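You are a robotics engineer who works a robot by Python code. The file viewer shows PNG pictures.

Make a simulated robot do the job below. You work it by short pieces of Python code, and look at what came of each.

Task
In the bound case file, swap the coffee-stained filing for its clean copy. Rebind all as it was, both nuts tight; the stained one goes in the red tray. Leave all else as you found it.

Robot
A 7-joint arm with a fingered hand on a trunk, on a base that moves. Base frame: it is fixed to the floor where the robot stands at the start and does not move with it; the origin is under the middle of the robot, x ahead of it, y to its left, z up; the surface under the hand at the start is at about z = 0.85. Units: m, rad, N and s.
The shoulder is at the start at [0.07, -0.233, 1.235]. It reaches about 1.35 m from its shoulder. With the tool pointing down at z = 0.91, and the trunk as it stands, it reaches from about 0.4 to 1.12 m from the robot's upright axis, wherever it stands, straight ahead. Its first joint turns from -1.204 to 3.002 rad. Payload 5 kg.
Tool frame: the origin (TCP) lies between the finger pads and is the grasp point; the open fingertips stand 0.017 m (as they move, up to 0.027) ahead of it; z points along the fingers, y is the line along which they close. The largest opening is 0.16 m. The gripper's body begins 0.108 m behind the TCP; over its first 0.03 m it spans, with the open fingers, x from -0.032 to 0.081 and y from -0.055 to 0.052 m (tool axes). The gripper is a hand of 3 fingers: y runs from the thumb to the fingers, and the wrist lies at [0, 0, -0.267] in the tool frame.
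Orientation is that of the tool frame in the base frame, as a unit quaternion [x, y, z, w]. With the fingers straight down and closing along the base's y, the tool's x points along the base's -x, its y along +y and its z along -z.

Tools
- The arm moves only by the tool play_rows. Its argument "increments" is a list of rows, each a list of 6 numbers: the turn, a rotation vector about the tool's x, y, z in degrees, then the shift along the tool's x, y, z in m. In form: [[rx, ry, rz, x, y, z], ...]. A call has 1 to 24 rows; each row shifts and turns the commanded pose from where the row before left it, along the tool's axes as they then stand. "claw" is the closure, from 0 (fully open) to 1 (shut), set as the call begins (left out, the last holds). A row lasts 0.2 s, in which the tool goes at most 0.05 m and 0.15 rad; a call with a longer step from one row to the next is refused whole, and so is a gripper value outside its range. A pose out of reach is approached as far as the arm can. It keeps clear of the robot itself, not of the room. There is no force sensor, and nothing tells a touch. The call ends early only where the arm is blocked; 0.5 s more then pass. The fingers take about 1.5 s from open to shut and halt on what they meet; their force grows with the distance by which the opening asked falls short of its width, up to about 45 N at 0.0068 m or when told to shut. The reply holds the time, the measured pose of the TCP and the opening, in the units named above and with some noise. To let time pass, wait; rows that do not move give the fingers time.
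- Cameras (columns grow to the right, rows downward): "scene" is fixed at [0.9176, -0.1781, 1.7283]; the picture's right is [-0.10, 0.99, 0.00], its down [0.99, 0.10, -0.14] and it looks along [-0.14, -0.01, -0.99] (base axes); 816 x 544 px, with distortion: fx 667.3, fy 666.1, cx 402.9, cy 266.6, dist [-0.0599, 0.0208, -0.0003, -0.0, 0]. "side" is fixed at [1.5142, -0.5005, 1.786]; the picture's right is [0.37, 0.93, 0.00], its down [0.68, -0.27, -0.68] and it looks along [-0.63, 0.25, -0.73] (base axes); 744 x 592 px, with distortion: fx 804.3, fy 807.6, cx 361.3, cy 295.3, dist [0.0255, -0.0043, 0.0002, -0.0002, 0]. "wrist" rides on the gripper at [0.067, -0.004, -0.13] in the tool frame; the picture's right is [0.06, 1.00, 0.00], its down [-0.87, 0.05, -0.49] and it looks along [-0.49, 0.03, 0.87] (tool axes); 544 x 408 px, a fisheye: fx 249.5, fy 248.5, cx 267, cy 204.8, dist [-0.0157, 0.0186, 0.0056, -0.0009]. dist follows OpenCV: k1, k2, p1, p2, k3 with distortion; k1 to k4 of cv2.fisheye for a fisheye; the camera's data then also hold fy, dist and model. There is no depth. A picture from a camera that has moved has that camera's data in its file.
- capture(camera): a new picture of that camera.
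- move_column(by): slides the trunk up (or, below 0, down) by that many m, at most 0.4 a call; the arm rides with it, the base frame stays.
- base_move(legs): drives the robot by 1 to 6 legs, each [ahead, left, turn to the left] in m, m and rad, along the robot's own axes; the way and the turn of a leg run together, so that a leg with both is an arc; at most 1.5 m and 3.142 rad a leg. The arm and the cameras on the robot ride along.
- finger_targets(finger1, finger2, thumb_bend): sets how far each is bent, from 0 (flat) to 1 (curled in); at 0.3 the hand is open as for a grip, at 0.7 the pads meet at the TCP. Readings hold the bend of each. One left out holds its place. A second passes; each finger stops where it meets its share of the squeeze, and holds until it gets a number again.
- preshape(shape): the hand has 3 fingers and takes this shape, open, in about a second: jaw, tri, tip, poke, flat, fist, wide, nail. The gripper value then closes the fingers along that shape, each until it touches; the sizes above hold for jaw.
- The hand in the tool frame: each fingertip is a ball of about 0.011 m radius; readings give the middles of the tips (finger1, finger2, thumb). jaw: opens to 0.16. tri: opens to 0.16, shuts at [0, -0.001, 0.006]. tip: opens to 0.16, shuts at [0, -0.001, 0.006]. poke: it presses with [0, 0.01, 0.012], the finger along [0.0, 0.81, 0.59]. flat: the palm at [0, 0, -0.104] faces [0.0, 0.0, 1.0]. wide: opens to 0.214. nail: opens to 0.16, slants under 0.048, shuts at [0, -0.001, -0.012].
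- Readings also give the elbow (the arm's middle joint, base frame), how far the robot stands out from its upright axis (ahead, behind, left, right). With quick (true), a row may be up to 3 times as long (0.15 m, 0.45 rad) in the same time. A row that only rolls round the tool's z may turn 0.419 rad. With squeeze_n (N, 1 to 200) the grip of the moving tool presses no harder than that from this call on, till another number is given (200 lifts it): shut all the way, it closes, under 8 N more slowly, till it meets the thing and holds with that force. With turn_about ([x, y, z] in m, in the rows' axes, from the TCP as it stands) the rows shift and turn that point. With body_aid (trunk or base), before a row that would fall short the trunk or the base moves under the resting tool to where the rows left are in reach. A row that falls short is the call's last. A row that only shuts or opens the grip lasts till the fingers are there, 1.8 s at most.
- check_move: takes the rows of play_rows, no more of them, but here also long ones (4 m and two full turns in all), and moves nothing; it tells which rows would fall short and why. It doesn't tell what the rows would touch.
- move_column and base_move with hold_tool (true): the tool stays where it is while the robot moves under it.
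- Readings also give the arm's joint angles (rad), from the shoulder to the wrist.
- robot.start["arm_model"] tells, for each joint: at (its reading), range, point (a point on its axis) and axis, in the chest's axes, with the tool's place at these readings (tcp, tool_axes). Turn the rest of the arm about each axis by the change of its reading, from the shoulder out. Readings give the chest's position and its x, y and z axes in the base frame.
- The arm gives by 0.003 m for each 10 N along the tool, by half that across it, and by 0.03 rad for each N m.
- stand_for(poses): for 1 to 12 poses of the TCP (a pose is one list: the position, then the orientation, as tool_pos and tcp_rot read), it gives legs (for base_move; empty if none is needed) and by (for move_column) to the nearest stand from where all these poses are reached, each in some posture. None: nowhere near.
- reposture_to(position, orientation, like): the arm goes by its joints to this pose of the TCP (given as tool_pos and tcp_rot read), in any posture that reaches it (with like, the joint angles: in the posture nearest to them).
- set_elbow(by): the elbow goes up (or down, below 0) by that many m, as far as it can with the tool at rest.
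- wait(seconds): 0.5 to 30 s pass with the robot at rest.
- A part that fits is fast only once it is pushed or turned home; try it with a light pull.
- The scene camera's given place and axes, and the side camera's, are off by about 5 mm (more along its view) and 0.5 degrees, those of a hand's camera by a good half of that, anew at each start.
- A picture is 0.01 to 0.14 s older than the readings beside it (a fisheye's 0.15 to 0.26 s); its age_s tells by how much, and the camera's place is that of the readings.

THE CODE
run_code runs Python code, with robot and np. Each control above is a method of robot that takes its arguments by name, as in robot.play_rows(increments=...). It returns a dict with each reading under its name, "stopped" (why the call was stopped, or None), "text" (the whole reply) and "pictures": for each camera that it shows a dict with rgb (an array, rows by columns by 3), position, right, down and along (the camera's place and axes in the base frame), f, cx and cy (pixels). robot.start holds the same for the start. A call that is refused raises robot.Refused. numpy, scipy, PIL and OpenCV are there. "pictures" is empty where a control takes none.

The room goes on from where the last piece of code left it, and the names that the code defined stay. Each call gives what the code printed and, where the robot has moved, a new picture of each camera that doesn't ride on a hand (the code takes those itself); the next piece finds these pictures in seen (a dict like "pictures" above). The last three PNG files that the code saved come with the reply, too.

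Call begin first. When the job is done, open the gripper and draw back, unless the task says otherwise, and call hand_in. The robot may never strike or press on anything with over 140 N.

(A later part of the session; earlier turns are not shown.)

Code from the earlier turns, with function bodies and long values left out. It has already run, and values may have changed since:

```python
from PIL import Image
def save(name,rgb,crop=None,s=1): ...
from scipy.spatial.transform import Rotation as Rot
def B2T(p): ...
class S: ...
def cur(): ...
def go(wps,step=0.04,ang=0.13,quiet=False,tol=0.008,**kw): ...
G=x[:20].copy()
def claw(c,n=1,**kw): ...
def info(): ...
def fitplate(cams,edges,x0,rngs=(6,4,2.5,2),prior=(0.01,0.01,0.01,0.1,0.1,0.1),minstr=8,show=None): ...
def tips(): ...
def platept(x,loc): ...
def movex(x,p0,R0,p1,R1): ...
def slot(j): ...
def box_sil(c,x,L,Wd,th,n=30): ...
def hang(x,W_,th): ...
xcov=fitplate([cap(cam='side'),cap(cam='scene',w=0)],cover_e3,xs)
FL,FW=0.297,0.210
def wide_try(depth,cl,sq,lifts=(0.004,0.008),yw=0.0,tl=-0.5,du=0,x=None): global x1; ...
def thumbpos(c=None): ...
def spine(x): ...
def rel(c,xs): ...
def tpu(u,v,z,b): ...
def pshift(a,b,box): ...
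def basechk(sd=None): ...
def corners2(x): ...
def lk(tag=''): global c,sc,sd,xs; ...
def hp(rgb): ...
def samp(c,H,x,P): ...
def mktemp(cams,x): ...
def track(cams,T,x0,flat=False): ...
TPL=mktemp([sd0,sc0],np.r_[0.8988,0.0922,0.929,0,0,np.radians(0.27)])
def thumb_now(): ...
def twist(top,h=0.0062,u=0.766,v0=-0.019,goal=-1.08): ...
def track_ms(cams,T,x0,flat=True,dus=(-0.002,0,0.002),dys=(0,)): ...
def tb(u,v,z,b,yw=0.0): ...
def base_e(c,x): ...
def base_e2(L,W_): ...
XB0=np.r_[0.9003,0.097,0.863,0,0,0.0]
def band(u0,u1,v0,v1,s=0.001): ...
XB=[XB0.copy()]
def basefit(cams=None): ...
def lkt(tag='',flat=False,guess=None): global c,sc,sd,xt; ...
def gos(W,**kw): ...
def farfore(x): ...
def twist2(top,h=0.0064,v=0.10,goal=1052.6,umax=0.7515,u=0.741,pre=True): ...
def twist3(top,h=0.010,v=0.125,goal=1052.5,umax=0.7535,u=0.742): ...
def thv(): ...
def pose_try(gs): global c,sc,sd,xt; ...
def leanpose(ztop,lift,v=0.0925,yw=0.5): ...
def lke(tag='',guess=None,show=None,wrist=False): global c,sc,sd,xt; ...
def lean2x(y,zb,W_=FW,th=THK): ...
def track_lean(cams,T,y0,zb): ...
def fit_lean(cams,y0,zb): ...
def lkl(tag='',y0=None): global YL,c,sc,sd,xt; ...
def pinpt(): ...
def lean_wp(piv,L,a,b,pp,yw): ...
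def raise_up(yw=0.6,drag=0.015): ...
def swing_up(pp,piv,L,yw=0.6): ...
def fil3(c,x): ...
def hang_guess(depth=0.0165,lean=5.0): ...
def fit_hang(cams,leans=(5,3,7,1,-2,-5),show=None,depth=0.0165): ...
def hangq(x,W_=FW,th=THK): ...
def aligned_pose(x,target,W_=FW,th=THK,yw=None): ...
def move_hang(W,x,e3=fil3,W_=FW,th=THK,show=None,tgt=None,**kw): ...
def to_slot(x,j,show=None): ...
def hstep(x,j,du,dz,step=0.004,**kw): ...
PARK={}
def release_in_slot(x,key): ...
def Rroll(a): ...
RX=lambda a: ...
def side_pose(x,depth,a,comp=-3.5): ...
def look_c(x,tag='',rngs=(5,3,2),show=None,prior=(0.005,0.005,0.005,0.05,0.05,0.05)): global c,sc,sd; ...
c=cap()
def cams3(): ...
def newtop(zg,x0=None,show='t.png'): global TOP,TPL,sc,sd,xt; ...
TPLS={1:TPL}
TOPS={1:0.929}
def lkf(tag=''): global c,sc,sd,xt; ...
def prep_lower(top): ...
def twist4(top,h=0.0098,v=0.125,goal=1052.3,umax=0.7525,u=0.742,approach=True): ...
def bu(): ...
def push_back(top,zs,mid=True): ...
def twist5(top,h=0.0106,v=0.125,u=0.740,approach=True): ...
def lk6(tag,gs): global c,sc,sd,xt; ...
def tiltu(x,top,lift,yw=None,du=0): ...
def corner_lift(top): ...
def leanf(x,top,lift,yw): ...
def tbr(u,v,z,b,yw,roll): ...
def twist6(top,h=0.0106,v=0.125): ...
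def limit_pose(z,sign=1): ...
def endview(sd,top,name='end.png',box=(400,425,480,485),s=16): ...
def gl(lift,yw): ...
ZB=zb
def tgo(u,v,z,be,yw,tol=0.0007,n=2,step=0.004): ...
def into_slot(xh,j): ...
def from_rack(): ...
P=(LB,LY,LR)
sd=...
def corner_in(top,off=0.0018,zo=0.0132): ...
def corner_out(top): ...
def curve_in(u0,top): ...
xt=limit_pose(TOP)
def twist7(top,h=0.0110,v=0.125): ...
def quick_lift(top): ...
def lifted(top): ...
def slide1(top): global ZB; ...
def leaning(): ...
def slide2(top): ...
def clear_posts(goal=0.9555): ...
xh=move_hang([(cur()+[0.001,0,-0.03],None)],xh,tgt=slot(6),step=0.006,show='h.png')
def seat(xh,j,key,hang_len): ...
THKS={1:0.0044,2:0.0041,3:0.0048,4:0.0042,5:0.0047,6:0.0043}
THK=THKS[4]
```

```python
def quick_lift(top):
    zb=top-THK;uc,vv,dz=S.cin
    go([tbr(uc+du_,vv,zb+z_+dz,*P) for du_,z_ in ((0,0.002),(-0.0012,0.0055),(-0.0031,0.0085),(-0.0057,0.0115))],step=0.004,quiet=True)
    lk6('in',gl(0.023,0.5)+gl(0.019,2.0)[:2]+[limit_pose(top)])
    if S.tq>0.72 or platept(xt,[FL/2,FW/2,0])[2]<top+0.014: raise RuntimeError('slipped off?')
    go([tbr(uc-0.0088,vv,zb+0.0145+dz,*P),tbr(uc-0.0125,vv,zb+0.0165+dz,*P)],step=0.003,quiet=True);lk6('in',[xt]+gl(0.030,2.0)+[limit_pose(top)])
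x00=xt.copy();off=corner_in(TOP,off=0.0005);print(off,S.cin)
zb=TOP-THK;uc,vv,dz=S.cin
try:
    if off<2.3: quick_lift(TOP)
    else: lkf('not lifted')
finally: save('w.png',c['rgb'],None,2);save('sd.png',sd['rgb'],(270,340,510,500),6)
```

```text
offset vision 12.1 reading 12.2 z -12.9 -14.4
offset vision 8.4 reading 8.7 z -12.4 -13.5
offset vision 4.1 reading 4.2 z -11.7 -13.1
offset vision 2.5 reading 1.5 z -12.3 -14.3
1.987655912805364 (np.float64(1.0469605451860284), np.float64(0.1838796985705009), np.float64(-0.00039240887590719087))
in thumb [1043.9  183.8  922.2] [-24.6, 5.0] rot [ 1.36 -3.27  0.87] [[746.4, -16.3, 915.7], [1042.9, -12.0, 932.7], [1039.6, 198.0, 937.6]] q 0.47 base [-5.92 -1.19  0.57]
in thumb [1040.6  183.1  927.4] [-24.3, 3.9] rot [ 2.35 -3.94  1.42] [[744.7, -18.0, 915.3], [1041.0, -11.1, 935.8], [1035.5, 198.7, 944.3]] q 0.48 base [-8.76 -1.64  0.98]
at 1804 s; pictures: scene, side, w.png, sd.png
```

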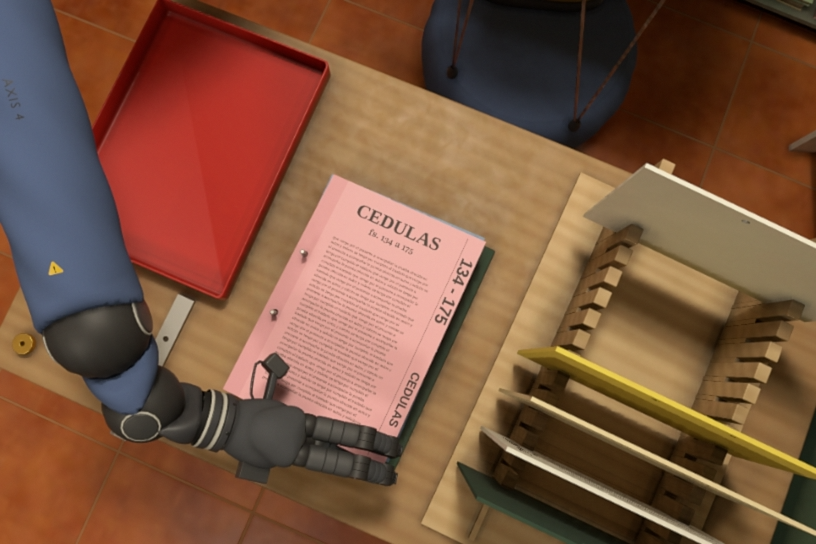

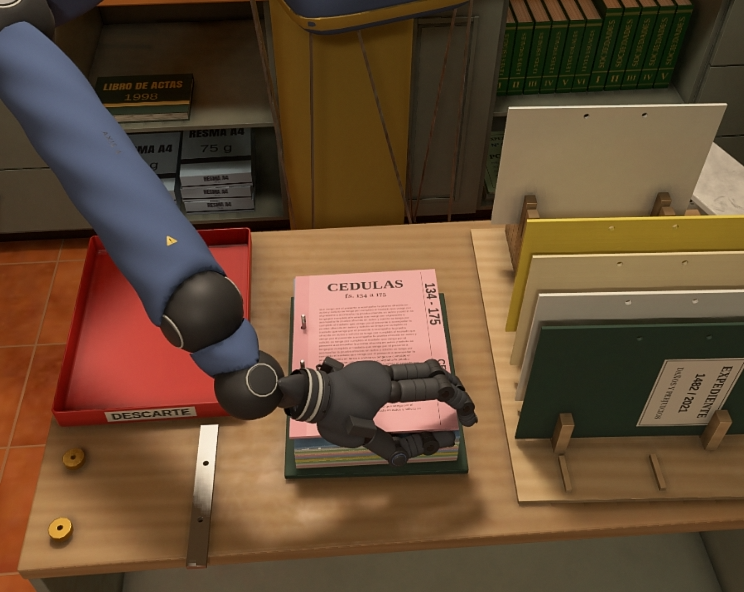

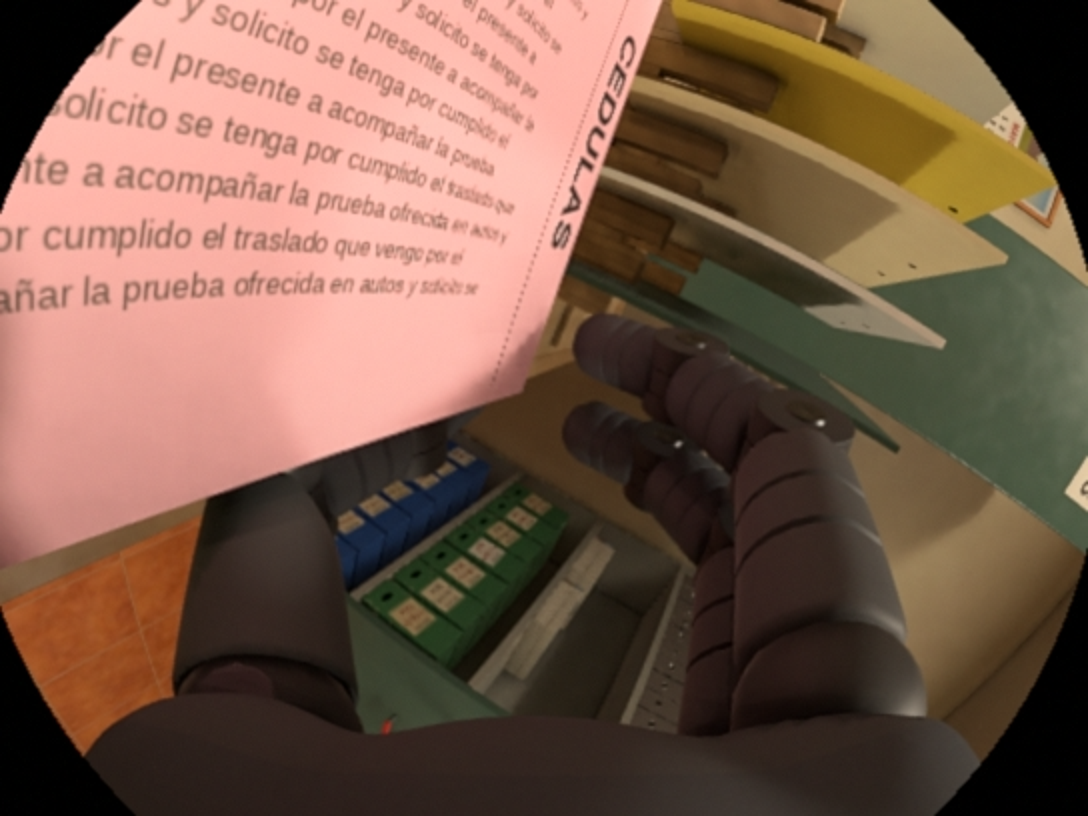

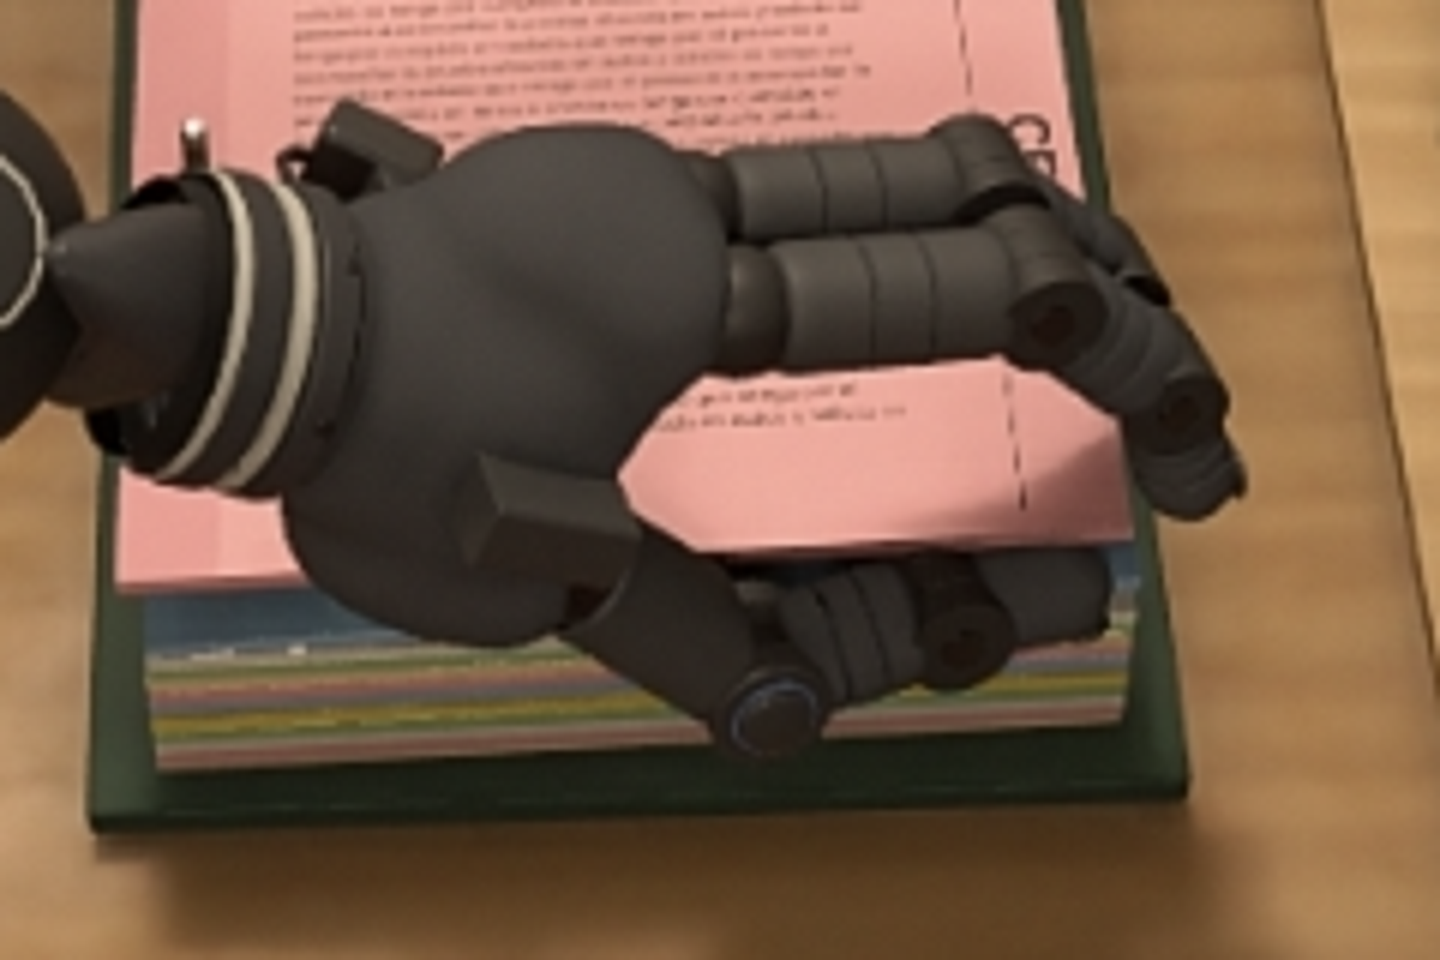

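```python
ims=[]
for uu in (1.0380,1.0398):
    go([tbr(uu,vv,zb+0.0165+dz,*P)],step=0.002,quiet=True);lk6('ease',[xt]+gl(0.030,2.0)+[limit_pose(TOP)])
    ims.append(np.array(Image.fromarray(sd['rgb']).crop((280,415,490,485)).resize((1470,490),Image.BICUBIC)))
Image.fromarray(np.vstack(ims)).save('sd.png')
```

```text
ease thumb [1040.4  183.5  927.4] [-21.6, 3.3] rot [ 2.68 -3.94  1.38] [[744.7, -17.9, 915.5], [1040.9, -11.3, 936.0], [1035.6, 198.4, 945.6]] q 0.47 base [-8.8  -1.63  0.97]
ease thumb [1039.   182.8  926.7] [-22.5, 5.5] rot [ 0.05 -5.38  1.55] [[745.4, -18.0, 915.8], [1041.0, -10.0, 943.7], [1035.3, 199.9, 943.6]] q 0.48 base [-8.81 -1.67  0.99]
at 1807 s; pictures: scene, side, sd.png
```

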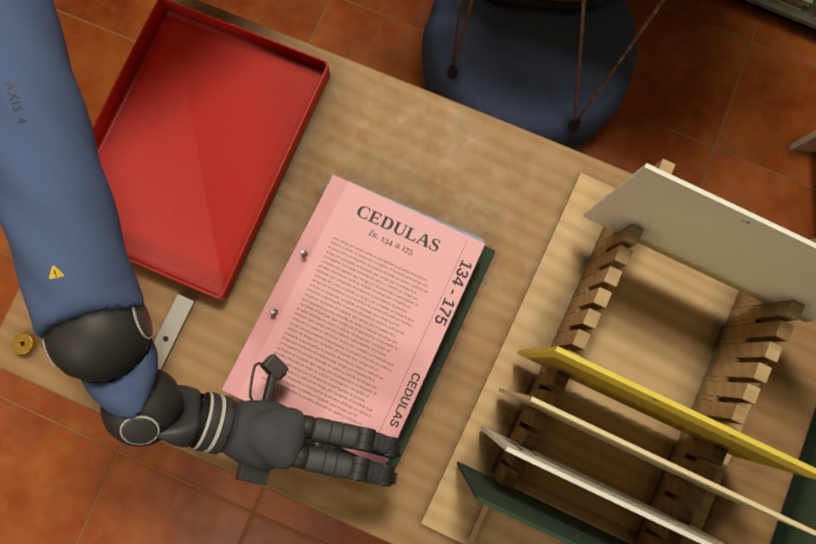

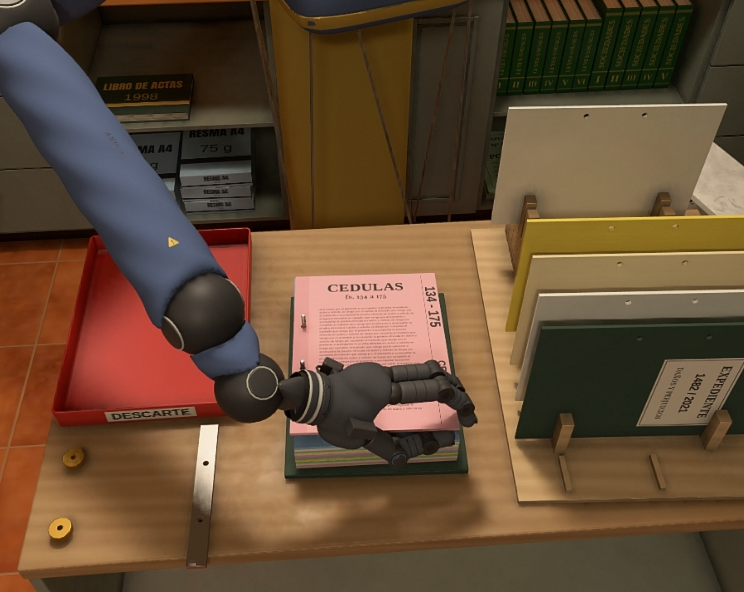

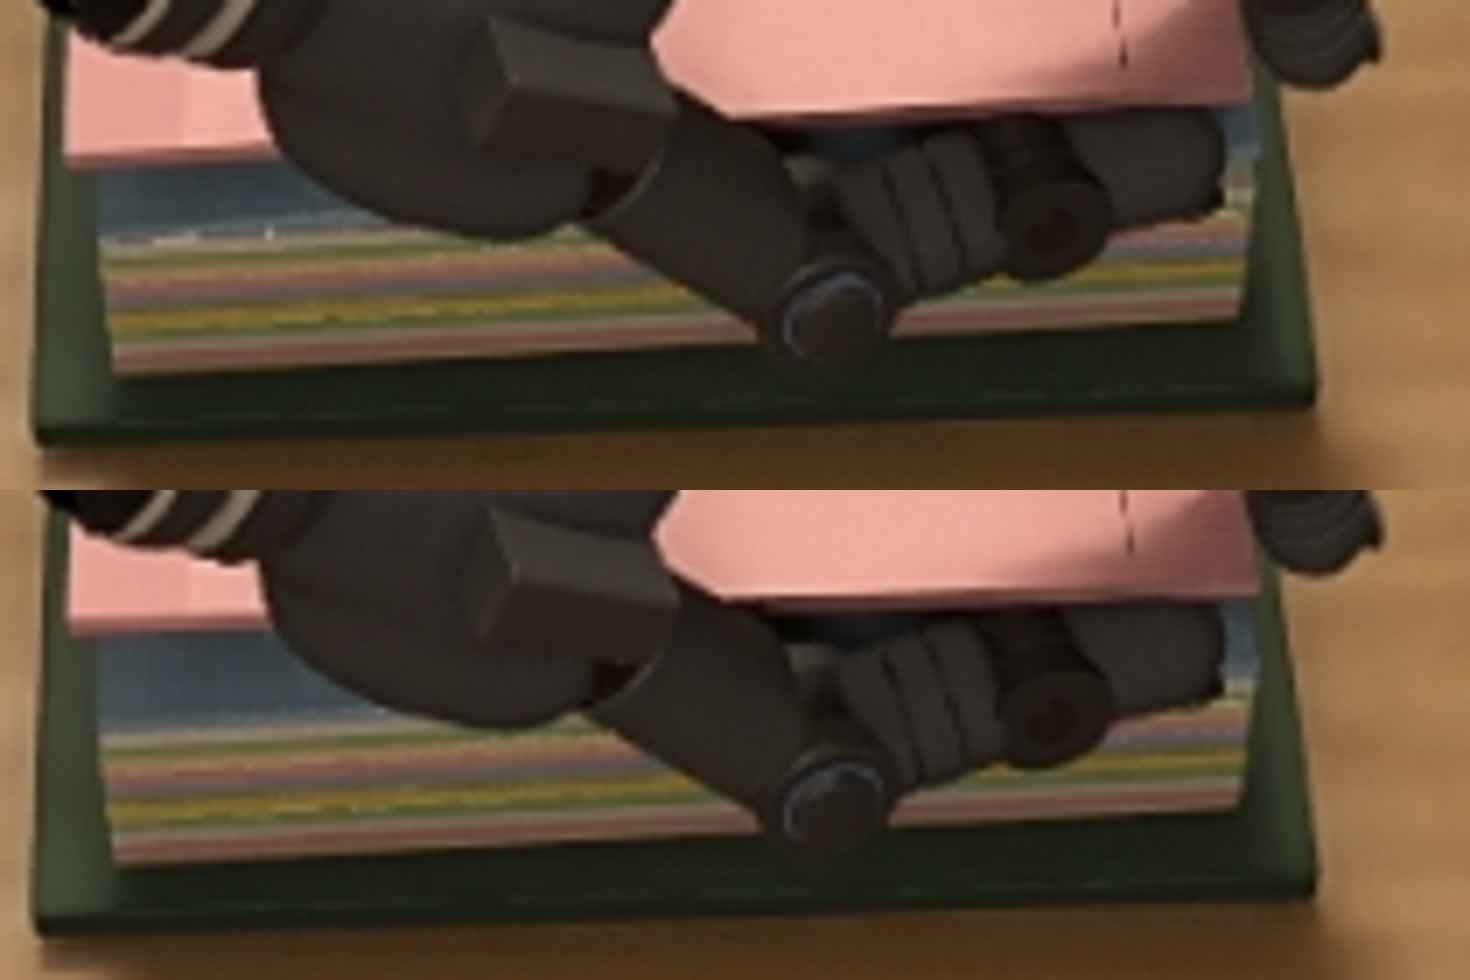

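```python
go([tbr(1.0345,vv,zb+0.0170+dz,*P),tbr(1.0305,vv,zb+0.0170+dz,*P)],step=0.003,quiet=True);lk6('in',[xt]+gl(0.030,2.4)+[limit_pose(TOP)])
save('sd.png',sd['rgb'],(270,340,510,500),6)
```

```text
in thumb [1031.6  184.3  927.3] [-23.8, 4.4] rot [ 0.77 -5.22  2.81] [[745.5, -20.8, 915.6], [1040.9, -6.5, 942.7], [1030.5, 203.3, 945.1]] q 0.54 base [-8.79 -1.67  0.98]
at 1808 s; pictures: scene, side, sd.png
```

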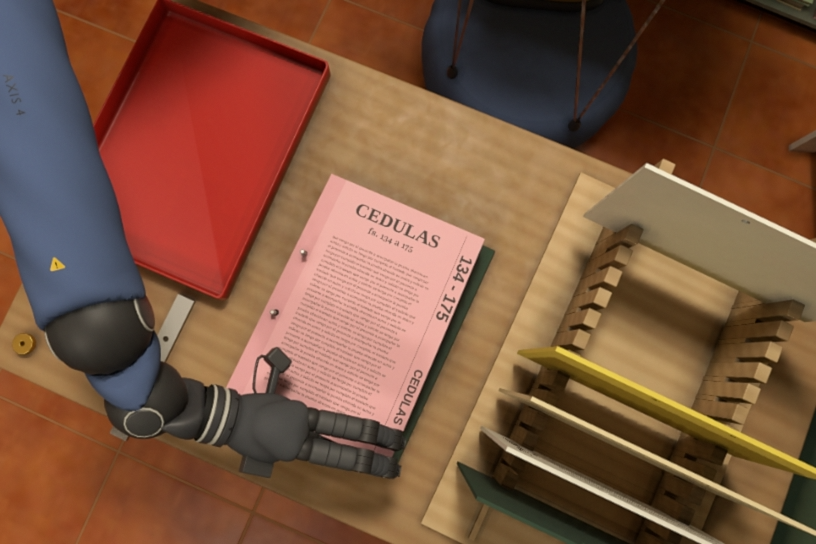

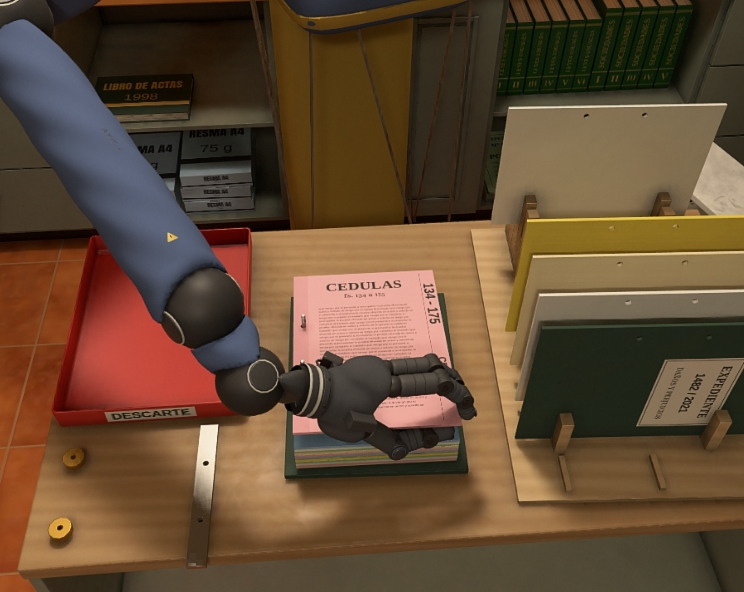

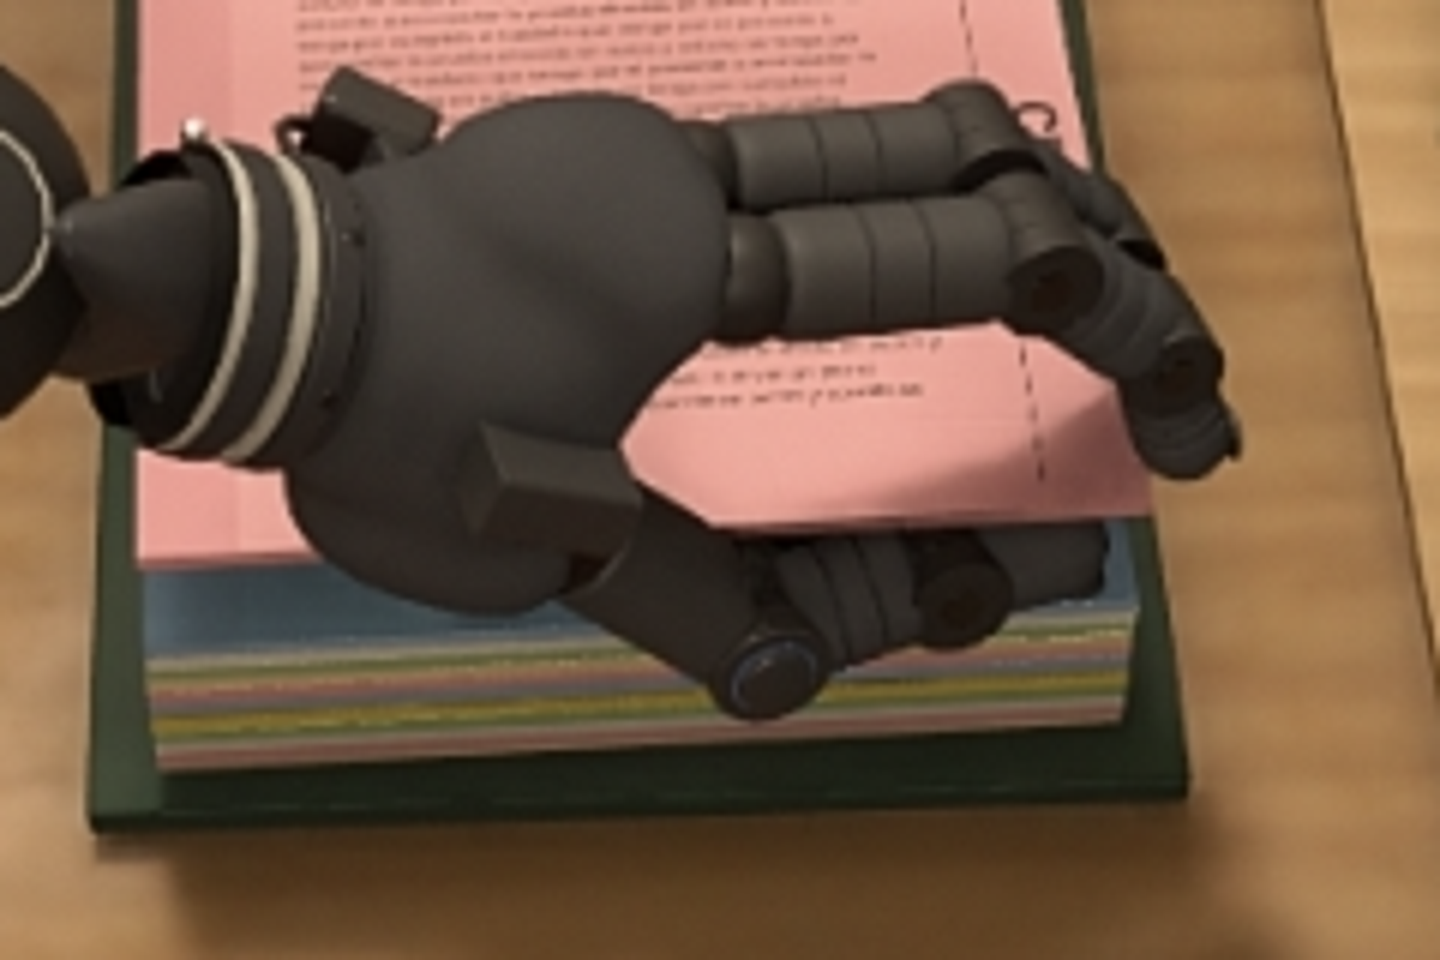

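```python
def posts():
    d=XB[0]-XB0;return np.r_[0.9003+d[0]+0.094*d[5],0.0023+d[1],d[5]+np.radians(0.27)]
def ff(u,v):
    "file coordinates (as the file lay for f1) -> table"
    pu,pv,yw=posts();a=yw-np.radians(0.55);du,dv=u-0.9007,v-0.0023
    return pu+du*np.cos(a)-dv*np.sin(a),pv+du*np.sin(a)+dv*np.cos(a)
def slide1(top):
    global ZB
    zb=top-THK;uc,vv,dz=S.cin;zs=zb+0.0125;ZB=zb
    go([tbr(*ff(1.0385,0.182),zb+0.0162+dz,27,22,8),tb(*ff(1.039,0.177),zb+0.014,23,34)],step=0.003,ang=0.05,quiet=True);lk6('turned',gl(0.028,1.8)+[xt]);lifted(top)
    go([tb(*ff(1.040,0.09),zb+0.0130,23,34)],step=0.008,quiet=True);lk6('mid',[xt]+gl(0.027,1.0));lifted(top)
    go([tb(*ff(1.040,0.02),zb+0.0127,23,34)],step=0.008,quiet=True);lk6('near spine',[xt]+gl(0.027,1.0));lifted(top)
    go([tb(*ff(1.038,-0.001),zs,23,25),tb(*ff(1.025,-0.003),zs,23,0),tb(*ff(0.975,-0.008),zs,23,0)],step=0.005,ang=0.06,quiet=True)
    lkl('spine',y0=np.r_[posts(),np.radians(6.8)])
def slide2(top):
    zb=top-THK;zs=zb+0.0125;yw=np.degrees(posts()[2])
    tgo(*ff(0.962,-0.0128),zs,23,0);lkl('before post');leaning()
    go([tb(*ff(0.955,-0.0139),zs,23,0)],step=0.003,quiet=True);lkl('at post');leaning()
    go([tb(*ff(0.94,-0.0138),zs,23,0),tb(*ff(0.922,-0.0132),zs,25,0)],step=0.004,quiet=True);lkl('past post');leaning()
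    go([tb(*ff(0.9010,-0.011),zs,29,yw),tb(*ff(0.9010,0.0017),zs,29,yw)],step=0.004,quiet=True);lkl('deep');leaning()
    claw(1,4,squeeze_n=35);print(tips(),S.last['finger_gap']);lkl('pinched',YL+np.r_[0,0,0,0.02])
def tiltu(x,top,lift,yw=None,du=0):
    a=np.arcsin(lift/FL);yw=x[5] if yw is None else np.radians(yw)
    return np.r_[posts()[0]+du-0.091*np.sin(yw)-0.0004,posts()[1]+0.091,top+lift/2,(Rot.from_rotvec([0,0,yw])*Rot.from_rotvec([0,-a,0])).as_rotvec()]
def leanf(x,top,lift,yw):
    a=np.arcsin(lift/FW);return np.r_[posts()[0]-0.091*np.sin(np.radians(yw)),posts()[1]+0.091,top+lift/2,(Rot.from_rotvec([0,0,np.radians(yw)])*Rot.from_rotvec([a,0,0])).as_rotvec()]
print(posts())
try: slide1(TOP)
finally: save('w.png',c['rgb'],None,2)
```

```text
[0.8931 0.0006 0.0218]
turned thumb [1029.9  178.1  924.6] [-23.2, 5.0] rot [ 0.08 -5.16  1.33] [[745.0, -17.9, 915.8], [1040.7, -11.1, 942.5], [1035.9, 198.8, 942.6]] q 0.4 base [-8.79 -1.67  0.99]
mid thumb [1031.    89.7  923.9] [-24.2, 4.0] rot [ 0.01 -4.96  1.14] [[744.9, -17.5, 915.9], [1040.7, -11.5, 941.5], [1036.5, 198.4, 941.4]] q 0.43 base [-8.85 -1.6   1.  ]
near spine thumb [1032.9   19.6  923.7] [-22.6, 4.8] rot [-0.03 -5.    1.  ] [[744.8, -17.0, 915.9], [1040.7, -11.8, 941.8], [1037.0, 198.1, 941.5]] q 0.37 base [-8.82 -1.57  1.01]
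spine thumb [967.7 -10.  923.3] [-23.2, 5.4] yaw,tilt [0.64 6.48] holes [[852.3, 0.1, 933.8], [932.3, 0.9, 933.8]] spine [892.5 -12.9 939.6] q 0.38 base [-8.83 -1.69  1.01]
at 1823 s; pictures: scene, side, w.png
```

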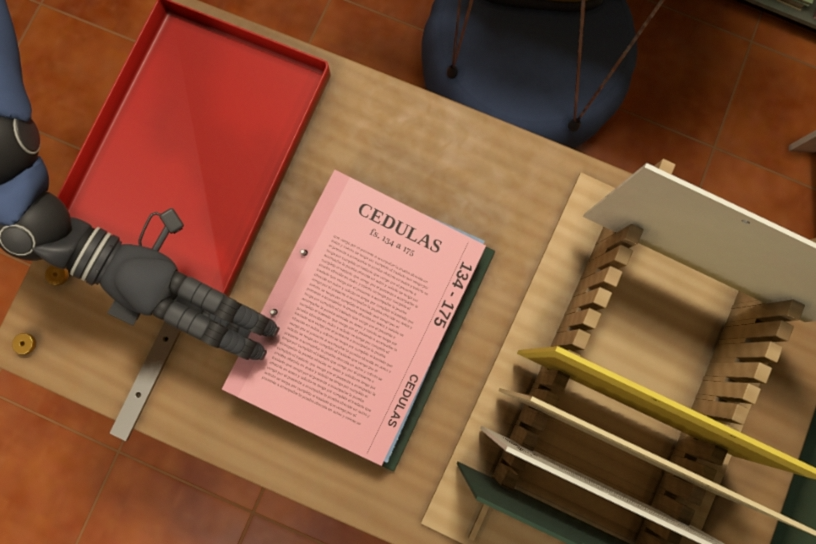

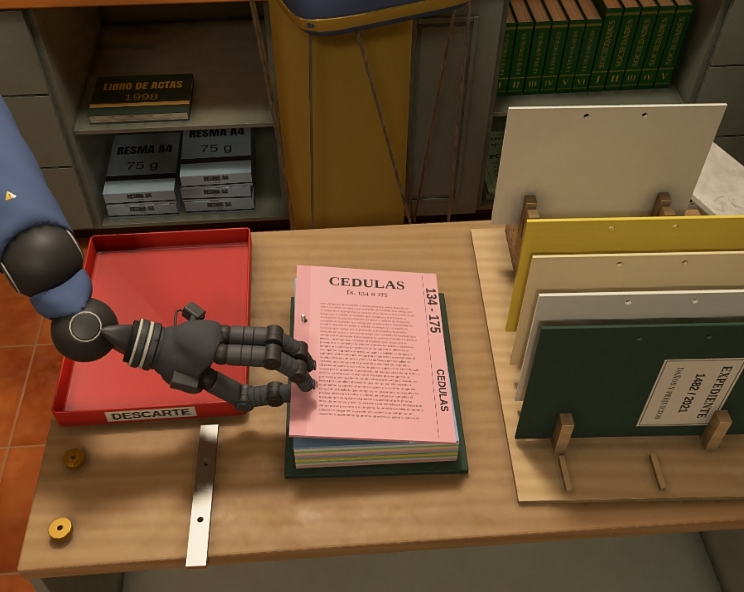

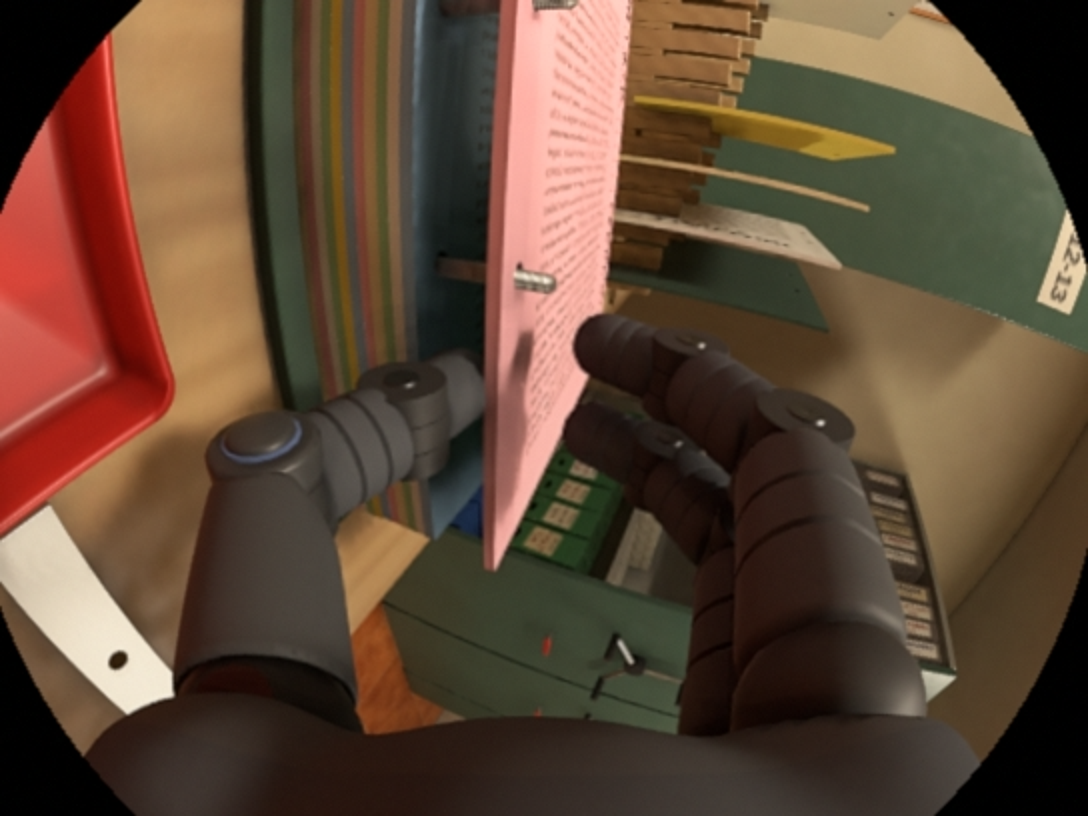

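```python
def slide2(top):
    zb=top-THK;zs=max(zb+0.0125,0.9265);yw=np.degrees(posts()[2])
    go([tb(*ff(0.975,-0.008),zs,23,0)],step=0.003,quiet=True)
    tgo(*ff(0.966,-0.0128),zs,23,0);lkl('before post',np.r_[YL[:3],np.arcsin((zs+0.0112-zb)/FW)]);leaning()
    go([tb(*ff(0.955,-0.0139),zs,23,0)],step=0.003,quiet=True);lkl('at post');leaning()
    go([tb(*ff(0.94,-0.0138),zs,23,0),tb(*ff(0.922,-0.0132),zs,24,0)],step=0.004,quiet=True);lkl('past post');leaning()
    go([tb(*ff(0.9010,-0.012),zs,26,yw),tb(*ff(0.9010,-0.009),zs,29,yw),tb(*ff(0.9010,0.0017),zs,29,yw)],step=0.004,quiet=True);lkl('deep');leaning()
    claw(1,4,squeeze_n=35);print(tips(),S.last['finger_gap']);lkl('pinched',YL+np.r_[0,0,0,0.02])
try: slide2(TOP)
finally: save('w.png',c['rgb'],None,2)
```

```text
before post thumb [958.  -13.2 925.4] [-23.5, 5.4] yaw,tilt [1.25 6.73] holes [[853.2, 0.1, 934.7], [933.2, 1.9, 934.7]] spine [893.5 -12.4 940.5] q 0.34 base [-8.79 -1.69  1.03]
at post thumb [946.8 -16.  925.5] [-22.9, 5.4] yaw,tilt [1.18 6.67] holes [[852.3, 0.1, 934.5], [932.3, 1.7, 934.5]] spine [892.6 -12.5 940.3] q 0.35 base [-8.8  -1.68  1.03]
past post thumb [914.6 -16.3 925.1] [-22.3, 4.4] yaw,tilt [1.25 6.47] holes [[852.3, 0.0, 933.8], [932.2, 1.8, 933.8]] spine [892.5 -12.5 939.6] q 0.33 base [-8.78 -1.7   1.02]
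deep thumb [893.3   1.4 925.1] [-22.6, 5.0] yaw,tilt [1.25 7.14] holes [[852.3, 0.0, 936.1], [932.2, 1.8, 936.1]] spine [892.5 -12.4 942. ] q 0.36 base [-8.79 -1.7   1.03]
[[14.5, 5.0, 3.9], [-14.9, 5.6, 4.5], [0.3, -15.9, 2.3]] 0.0078
pinched thumb [892.9   1.2 925.3] [-15.9, 2.3] yaw,tilt [1.23 8.74] holes [[852.2, -0.3, 941.5], [932.2, 1.4, 941.5]] spine [892.5 -12.6 947.8] q 0.37 base [-8.79 -1.73  1.03]
at 1838 s; pictures: scene, side, w.png
```

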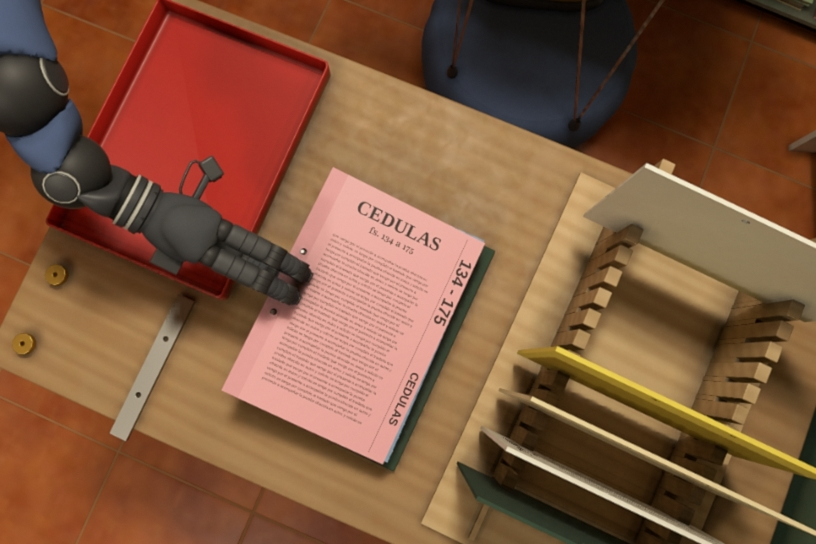

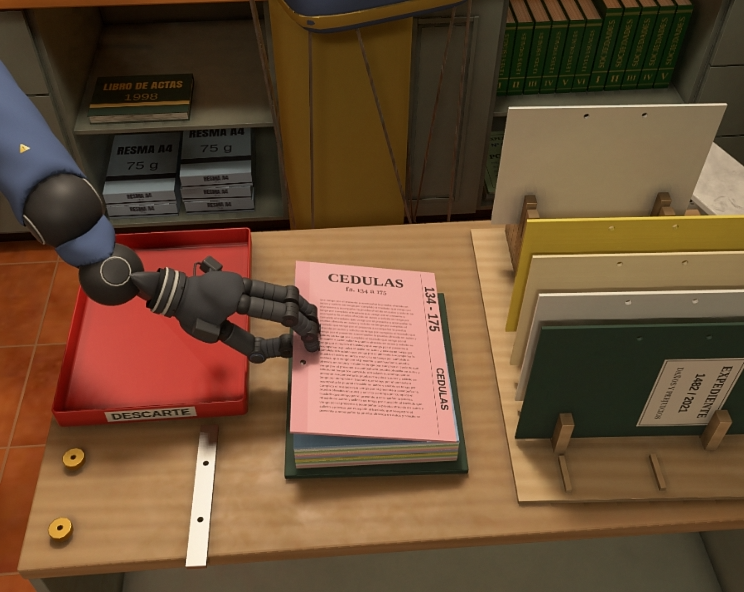

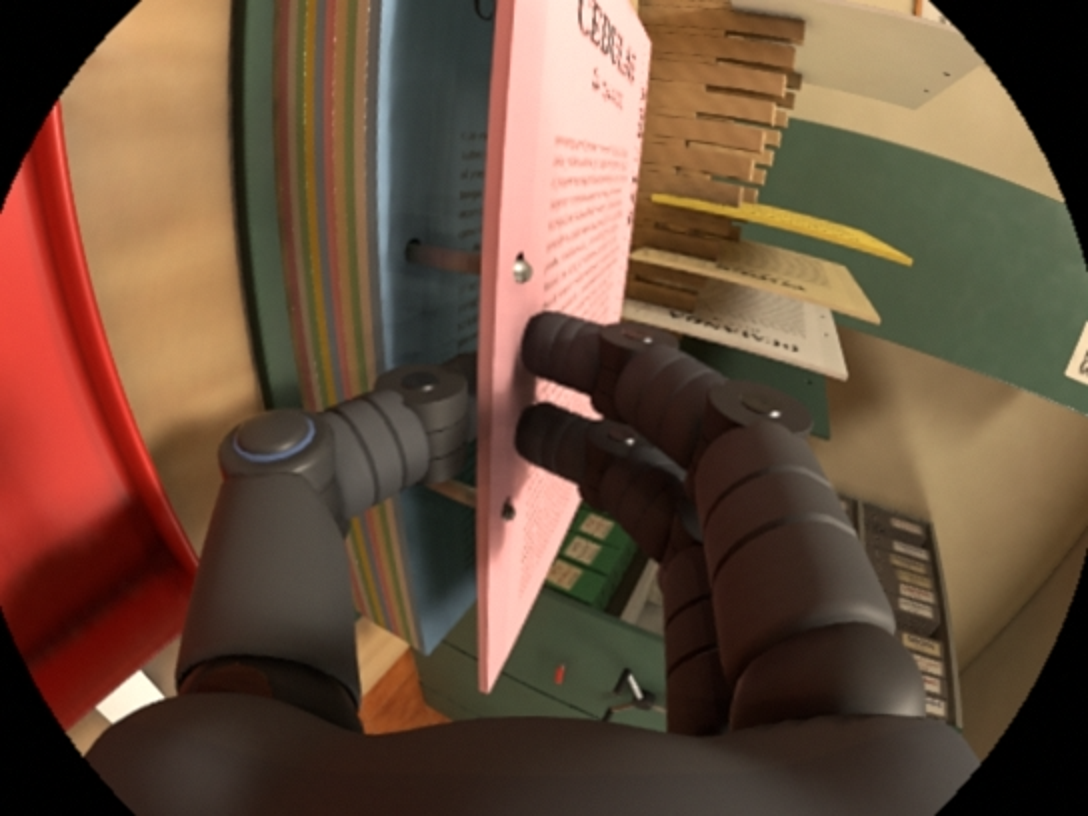

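```python
clear_posts()
PP,PIV,LL=raise_up(yw=1.0)
swing_up(PP,PIV,LL,yw=1.0)
cs=cams3();xh=fit_hang(cs,show='h.png');print('hang length',cur()[2]-hangq(xh,FW,THK)[0][2])
```

```text
clear thumb [894.2   0.2 938.4] [-15.9, 2.3] yaw,tilt [ 1.21 12.94] holes [[852.4, -1.3, 955.6], [932.4, 0.4, 955.6]] spine [892.7 -13.1 962.8] q 0.37 base [-8.79 -1.73  1.03]
L 0.18906754678978127 a 12.944248474022165 13.299574088610463
square thumb [892.5   6.  990.4] [-14.6, 1.3] yaw,tilt [ 1.4  29.43] holes [[852.0, 6.9, 1008.0], [932.0, 8.8, 1008.0]] spine [ 892.2   -2.3 1018.5] q 0.83 base [-8.8  -1.71  1.03]
[[15.2, 5.0, 4.9], [-14.9, 5.6, 4.5], [-0.5, -14.6, 1.3]] [  0.   -2.7 -15.8]
[[15.2, 5.6, 4.0], [-14.9, 5.6, 4.5], [0.2, -14.8, 2.5]] 0.0066
lean start 3 sd [0.05 0.06 0.08] [0.03 0.03 0.04] inl 168/180
bottom [910.8 107.7 997.3] yaw 0.74 roll -0.58 lean -2.64
hang length 0.19265363350944598
at 1851 s; pictures: scene, side, h.png
```

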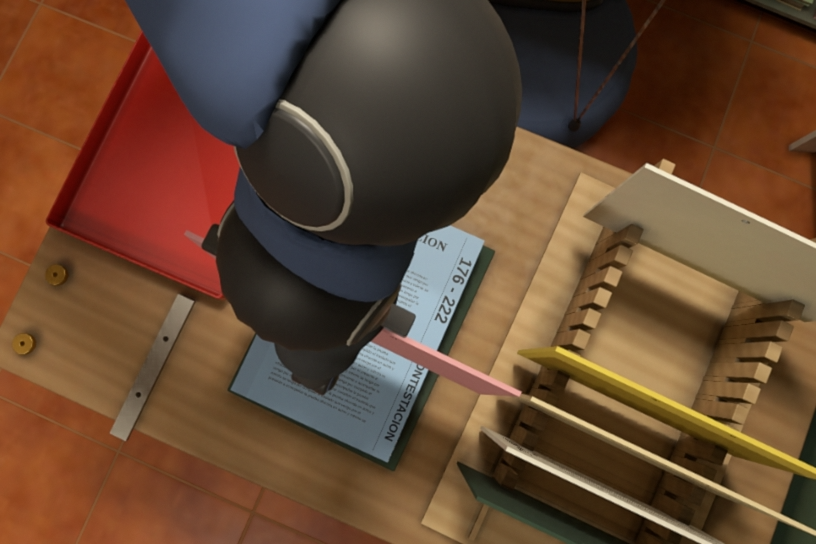

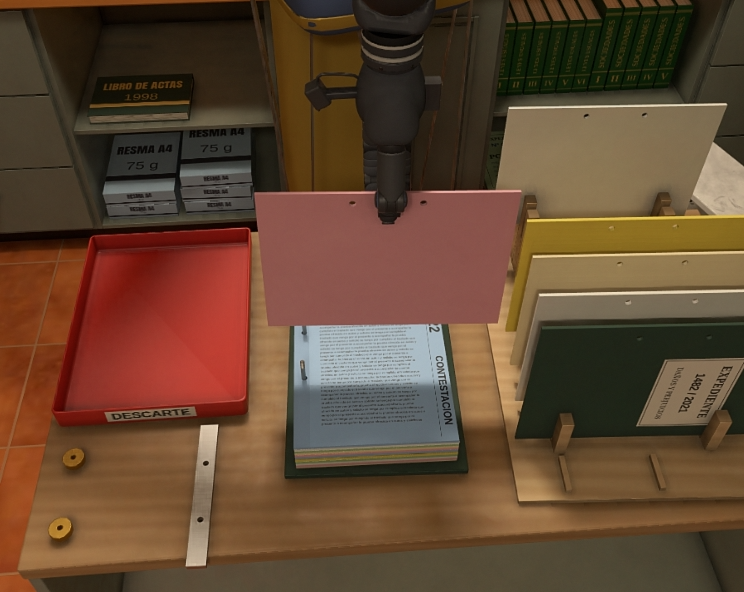

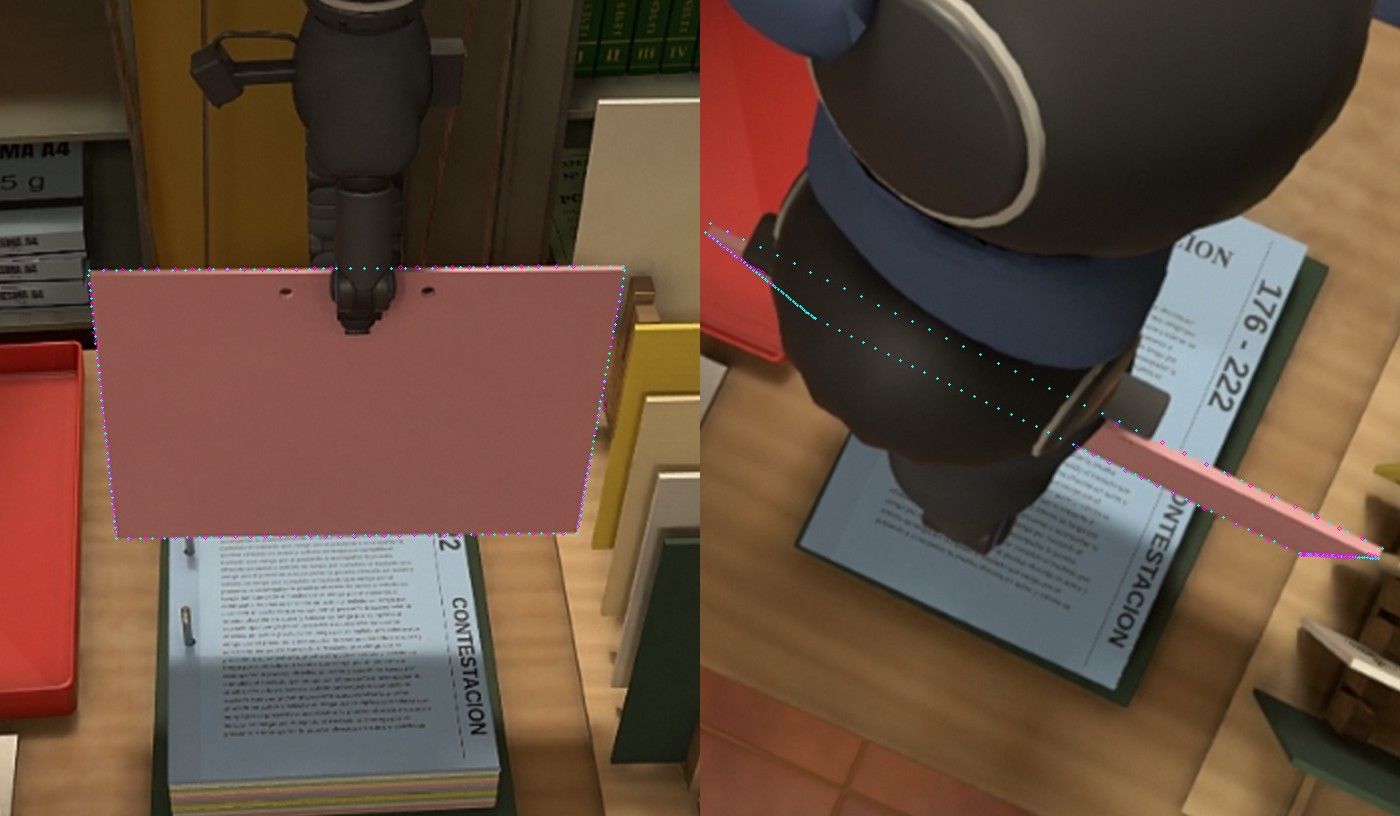

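```python
OCC={}
def vis_edges(E,c,x):
    cam=B2T(c['position']);out=[];ts=np.linspace(0,1,41)
    for A,B,n in E:
        Pw=np.array([platept(x,A+t*(B-A)) for t in ts]);ok=np.ones(len(ts),bool)
        for k,(xo,L,W) in OCC.items():
            if np.linalg.norm(xo[:3]-x[:3])<0.02: continue
            Ri=Rot.from_rotvec(xo[3:]).inv();c0=Ri.apply(cam-xo[:3]);p=Ri.apply(Pw-xo[:3])
            for zz in (0,-0.0045):
                s=(zz-c0[2])/(p[:,2]-c0[2]);h=c0+s[:,None]*(p-c0)
                ok&=~((s>0)&(s<1)&(np.abs(h[:,0])<L/2+0.005)&(np.abs(h[:,1])<W/2+0.008))
        i=0
        while i<len(ts):
            if not ok[i]: i+=1;continue
            j=i
            while j+1<len(ts) and ok[j+1]: j+=1
            if j-i>=3: out.append((A+ts[i]*(B-A),A+ts[j]*(B-A),max(4,int(n*(j-i)/40))))
            i=j+1
    return out
def fil3v(c,x): return vis_edges(box_sil(c,x,FL,FW,THK,n=30),c,x)
fil3_old=fil3;fil3=fil3v
move_hang.__defaults__=(fil3v,)+move_hang.__defaults__[1:]
OCC['cover']=(xcov,G[2],G[3]);OCC[1]=(PARK[1]['x'],FL,FW);OCC[2]=(PARK[2]['x'],FL,FW);OCC['clean']=(PARK['clean']['x'],FL,FW)
hang(xcov,G[3],0.003)
xg=PARK[3]['x']+[0,0,0.023,0,0,0]
x=fitplate(cs,fil3,xg,rngs=(6,4,3,2),prior=(0.003,0.003,0.003,0.03,0.03,0.03),minstr=6,show='rel.png');hang(x,FW,THK);print(info());PARK[3]['x']=x;OCC[3]=(x,FL,FW)
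xh=to_slot(xh,8,show='h.png')
```

```text
bottom [997.6 438.5 866.5] yaw 0.71 roll 0.07 lean 0.08
bottom [840.  435.6 901.5] yaw 0.86 roll -0.04 lean 0.02
sd [0.05 0.09 0.16] [0.06 0.04 0.05] inl 147/153
bottom [ 789.4  436.  1045.3] yaw 1.28 roll -0.03 lean 1.21
     sd [0.08 0.1  0.16] [0.05 0.05 0.06] inl 98/102 vs carried [-2.9  0.3 -2.4] vs slot [ 0.1  0.3 72.6] gap 0.0067
bottom [793.5 434.6 990.1] yaw 0.83 roll -0.29 lean 0.02
     sd [0.09 0.11 0.21] [0.06 0.05 0.08] inl 90/93 vs carried [ 1.3 -1.2  1.4] vs slot [ 4.3 -1.2 17.4] gap 0.0067
at 1857 s; pictures: scene, side, rel.png, h.png
```

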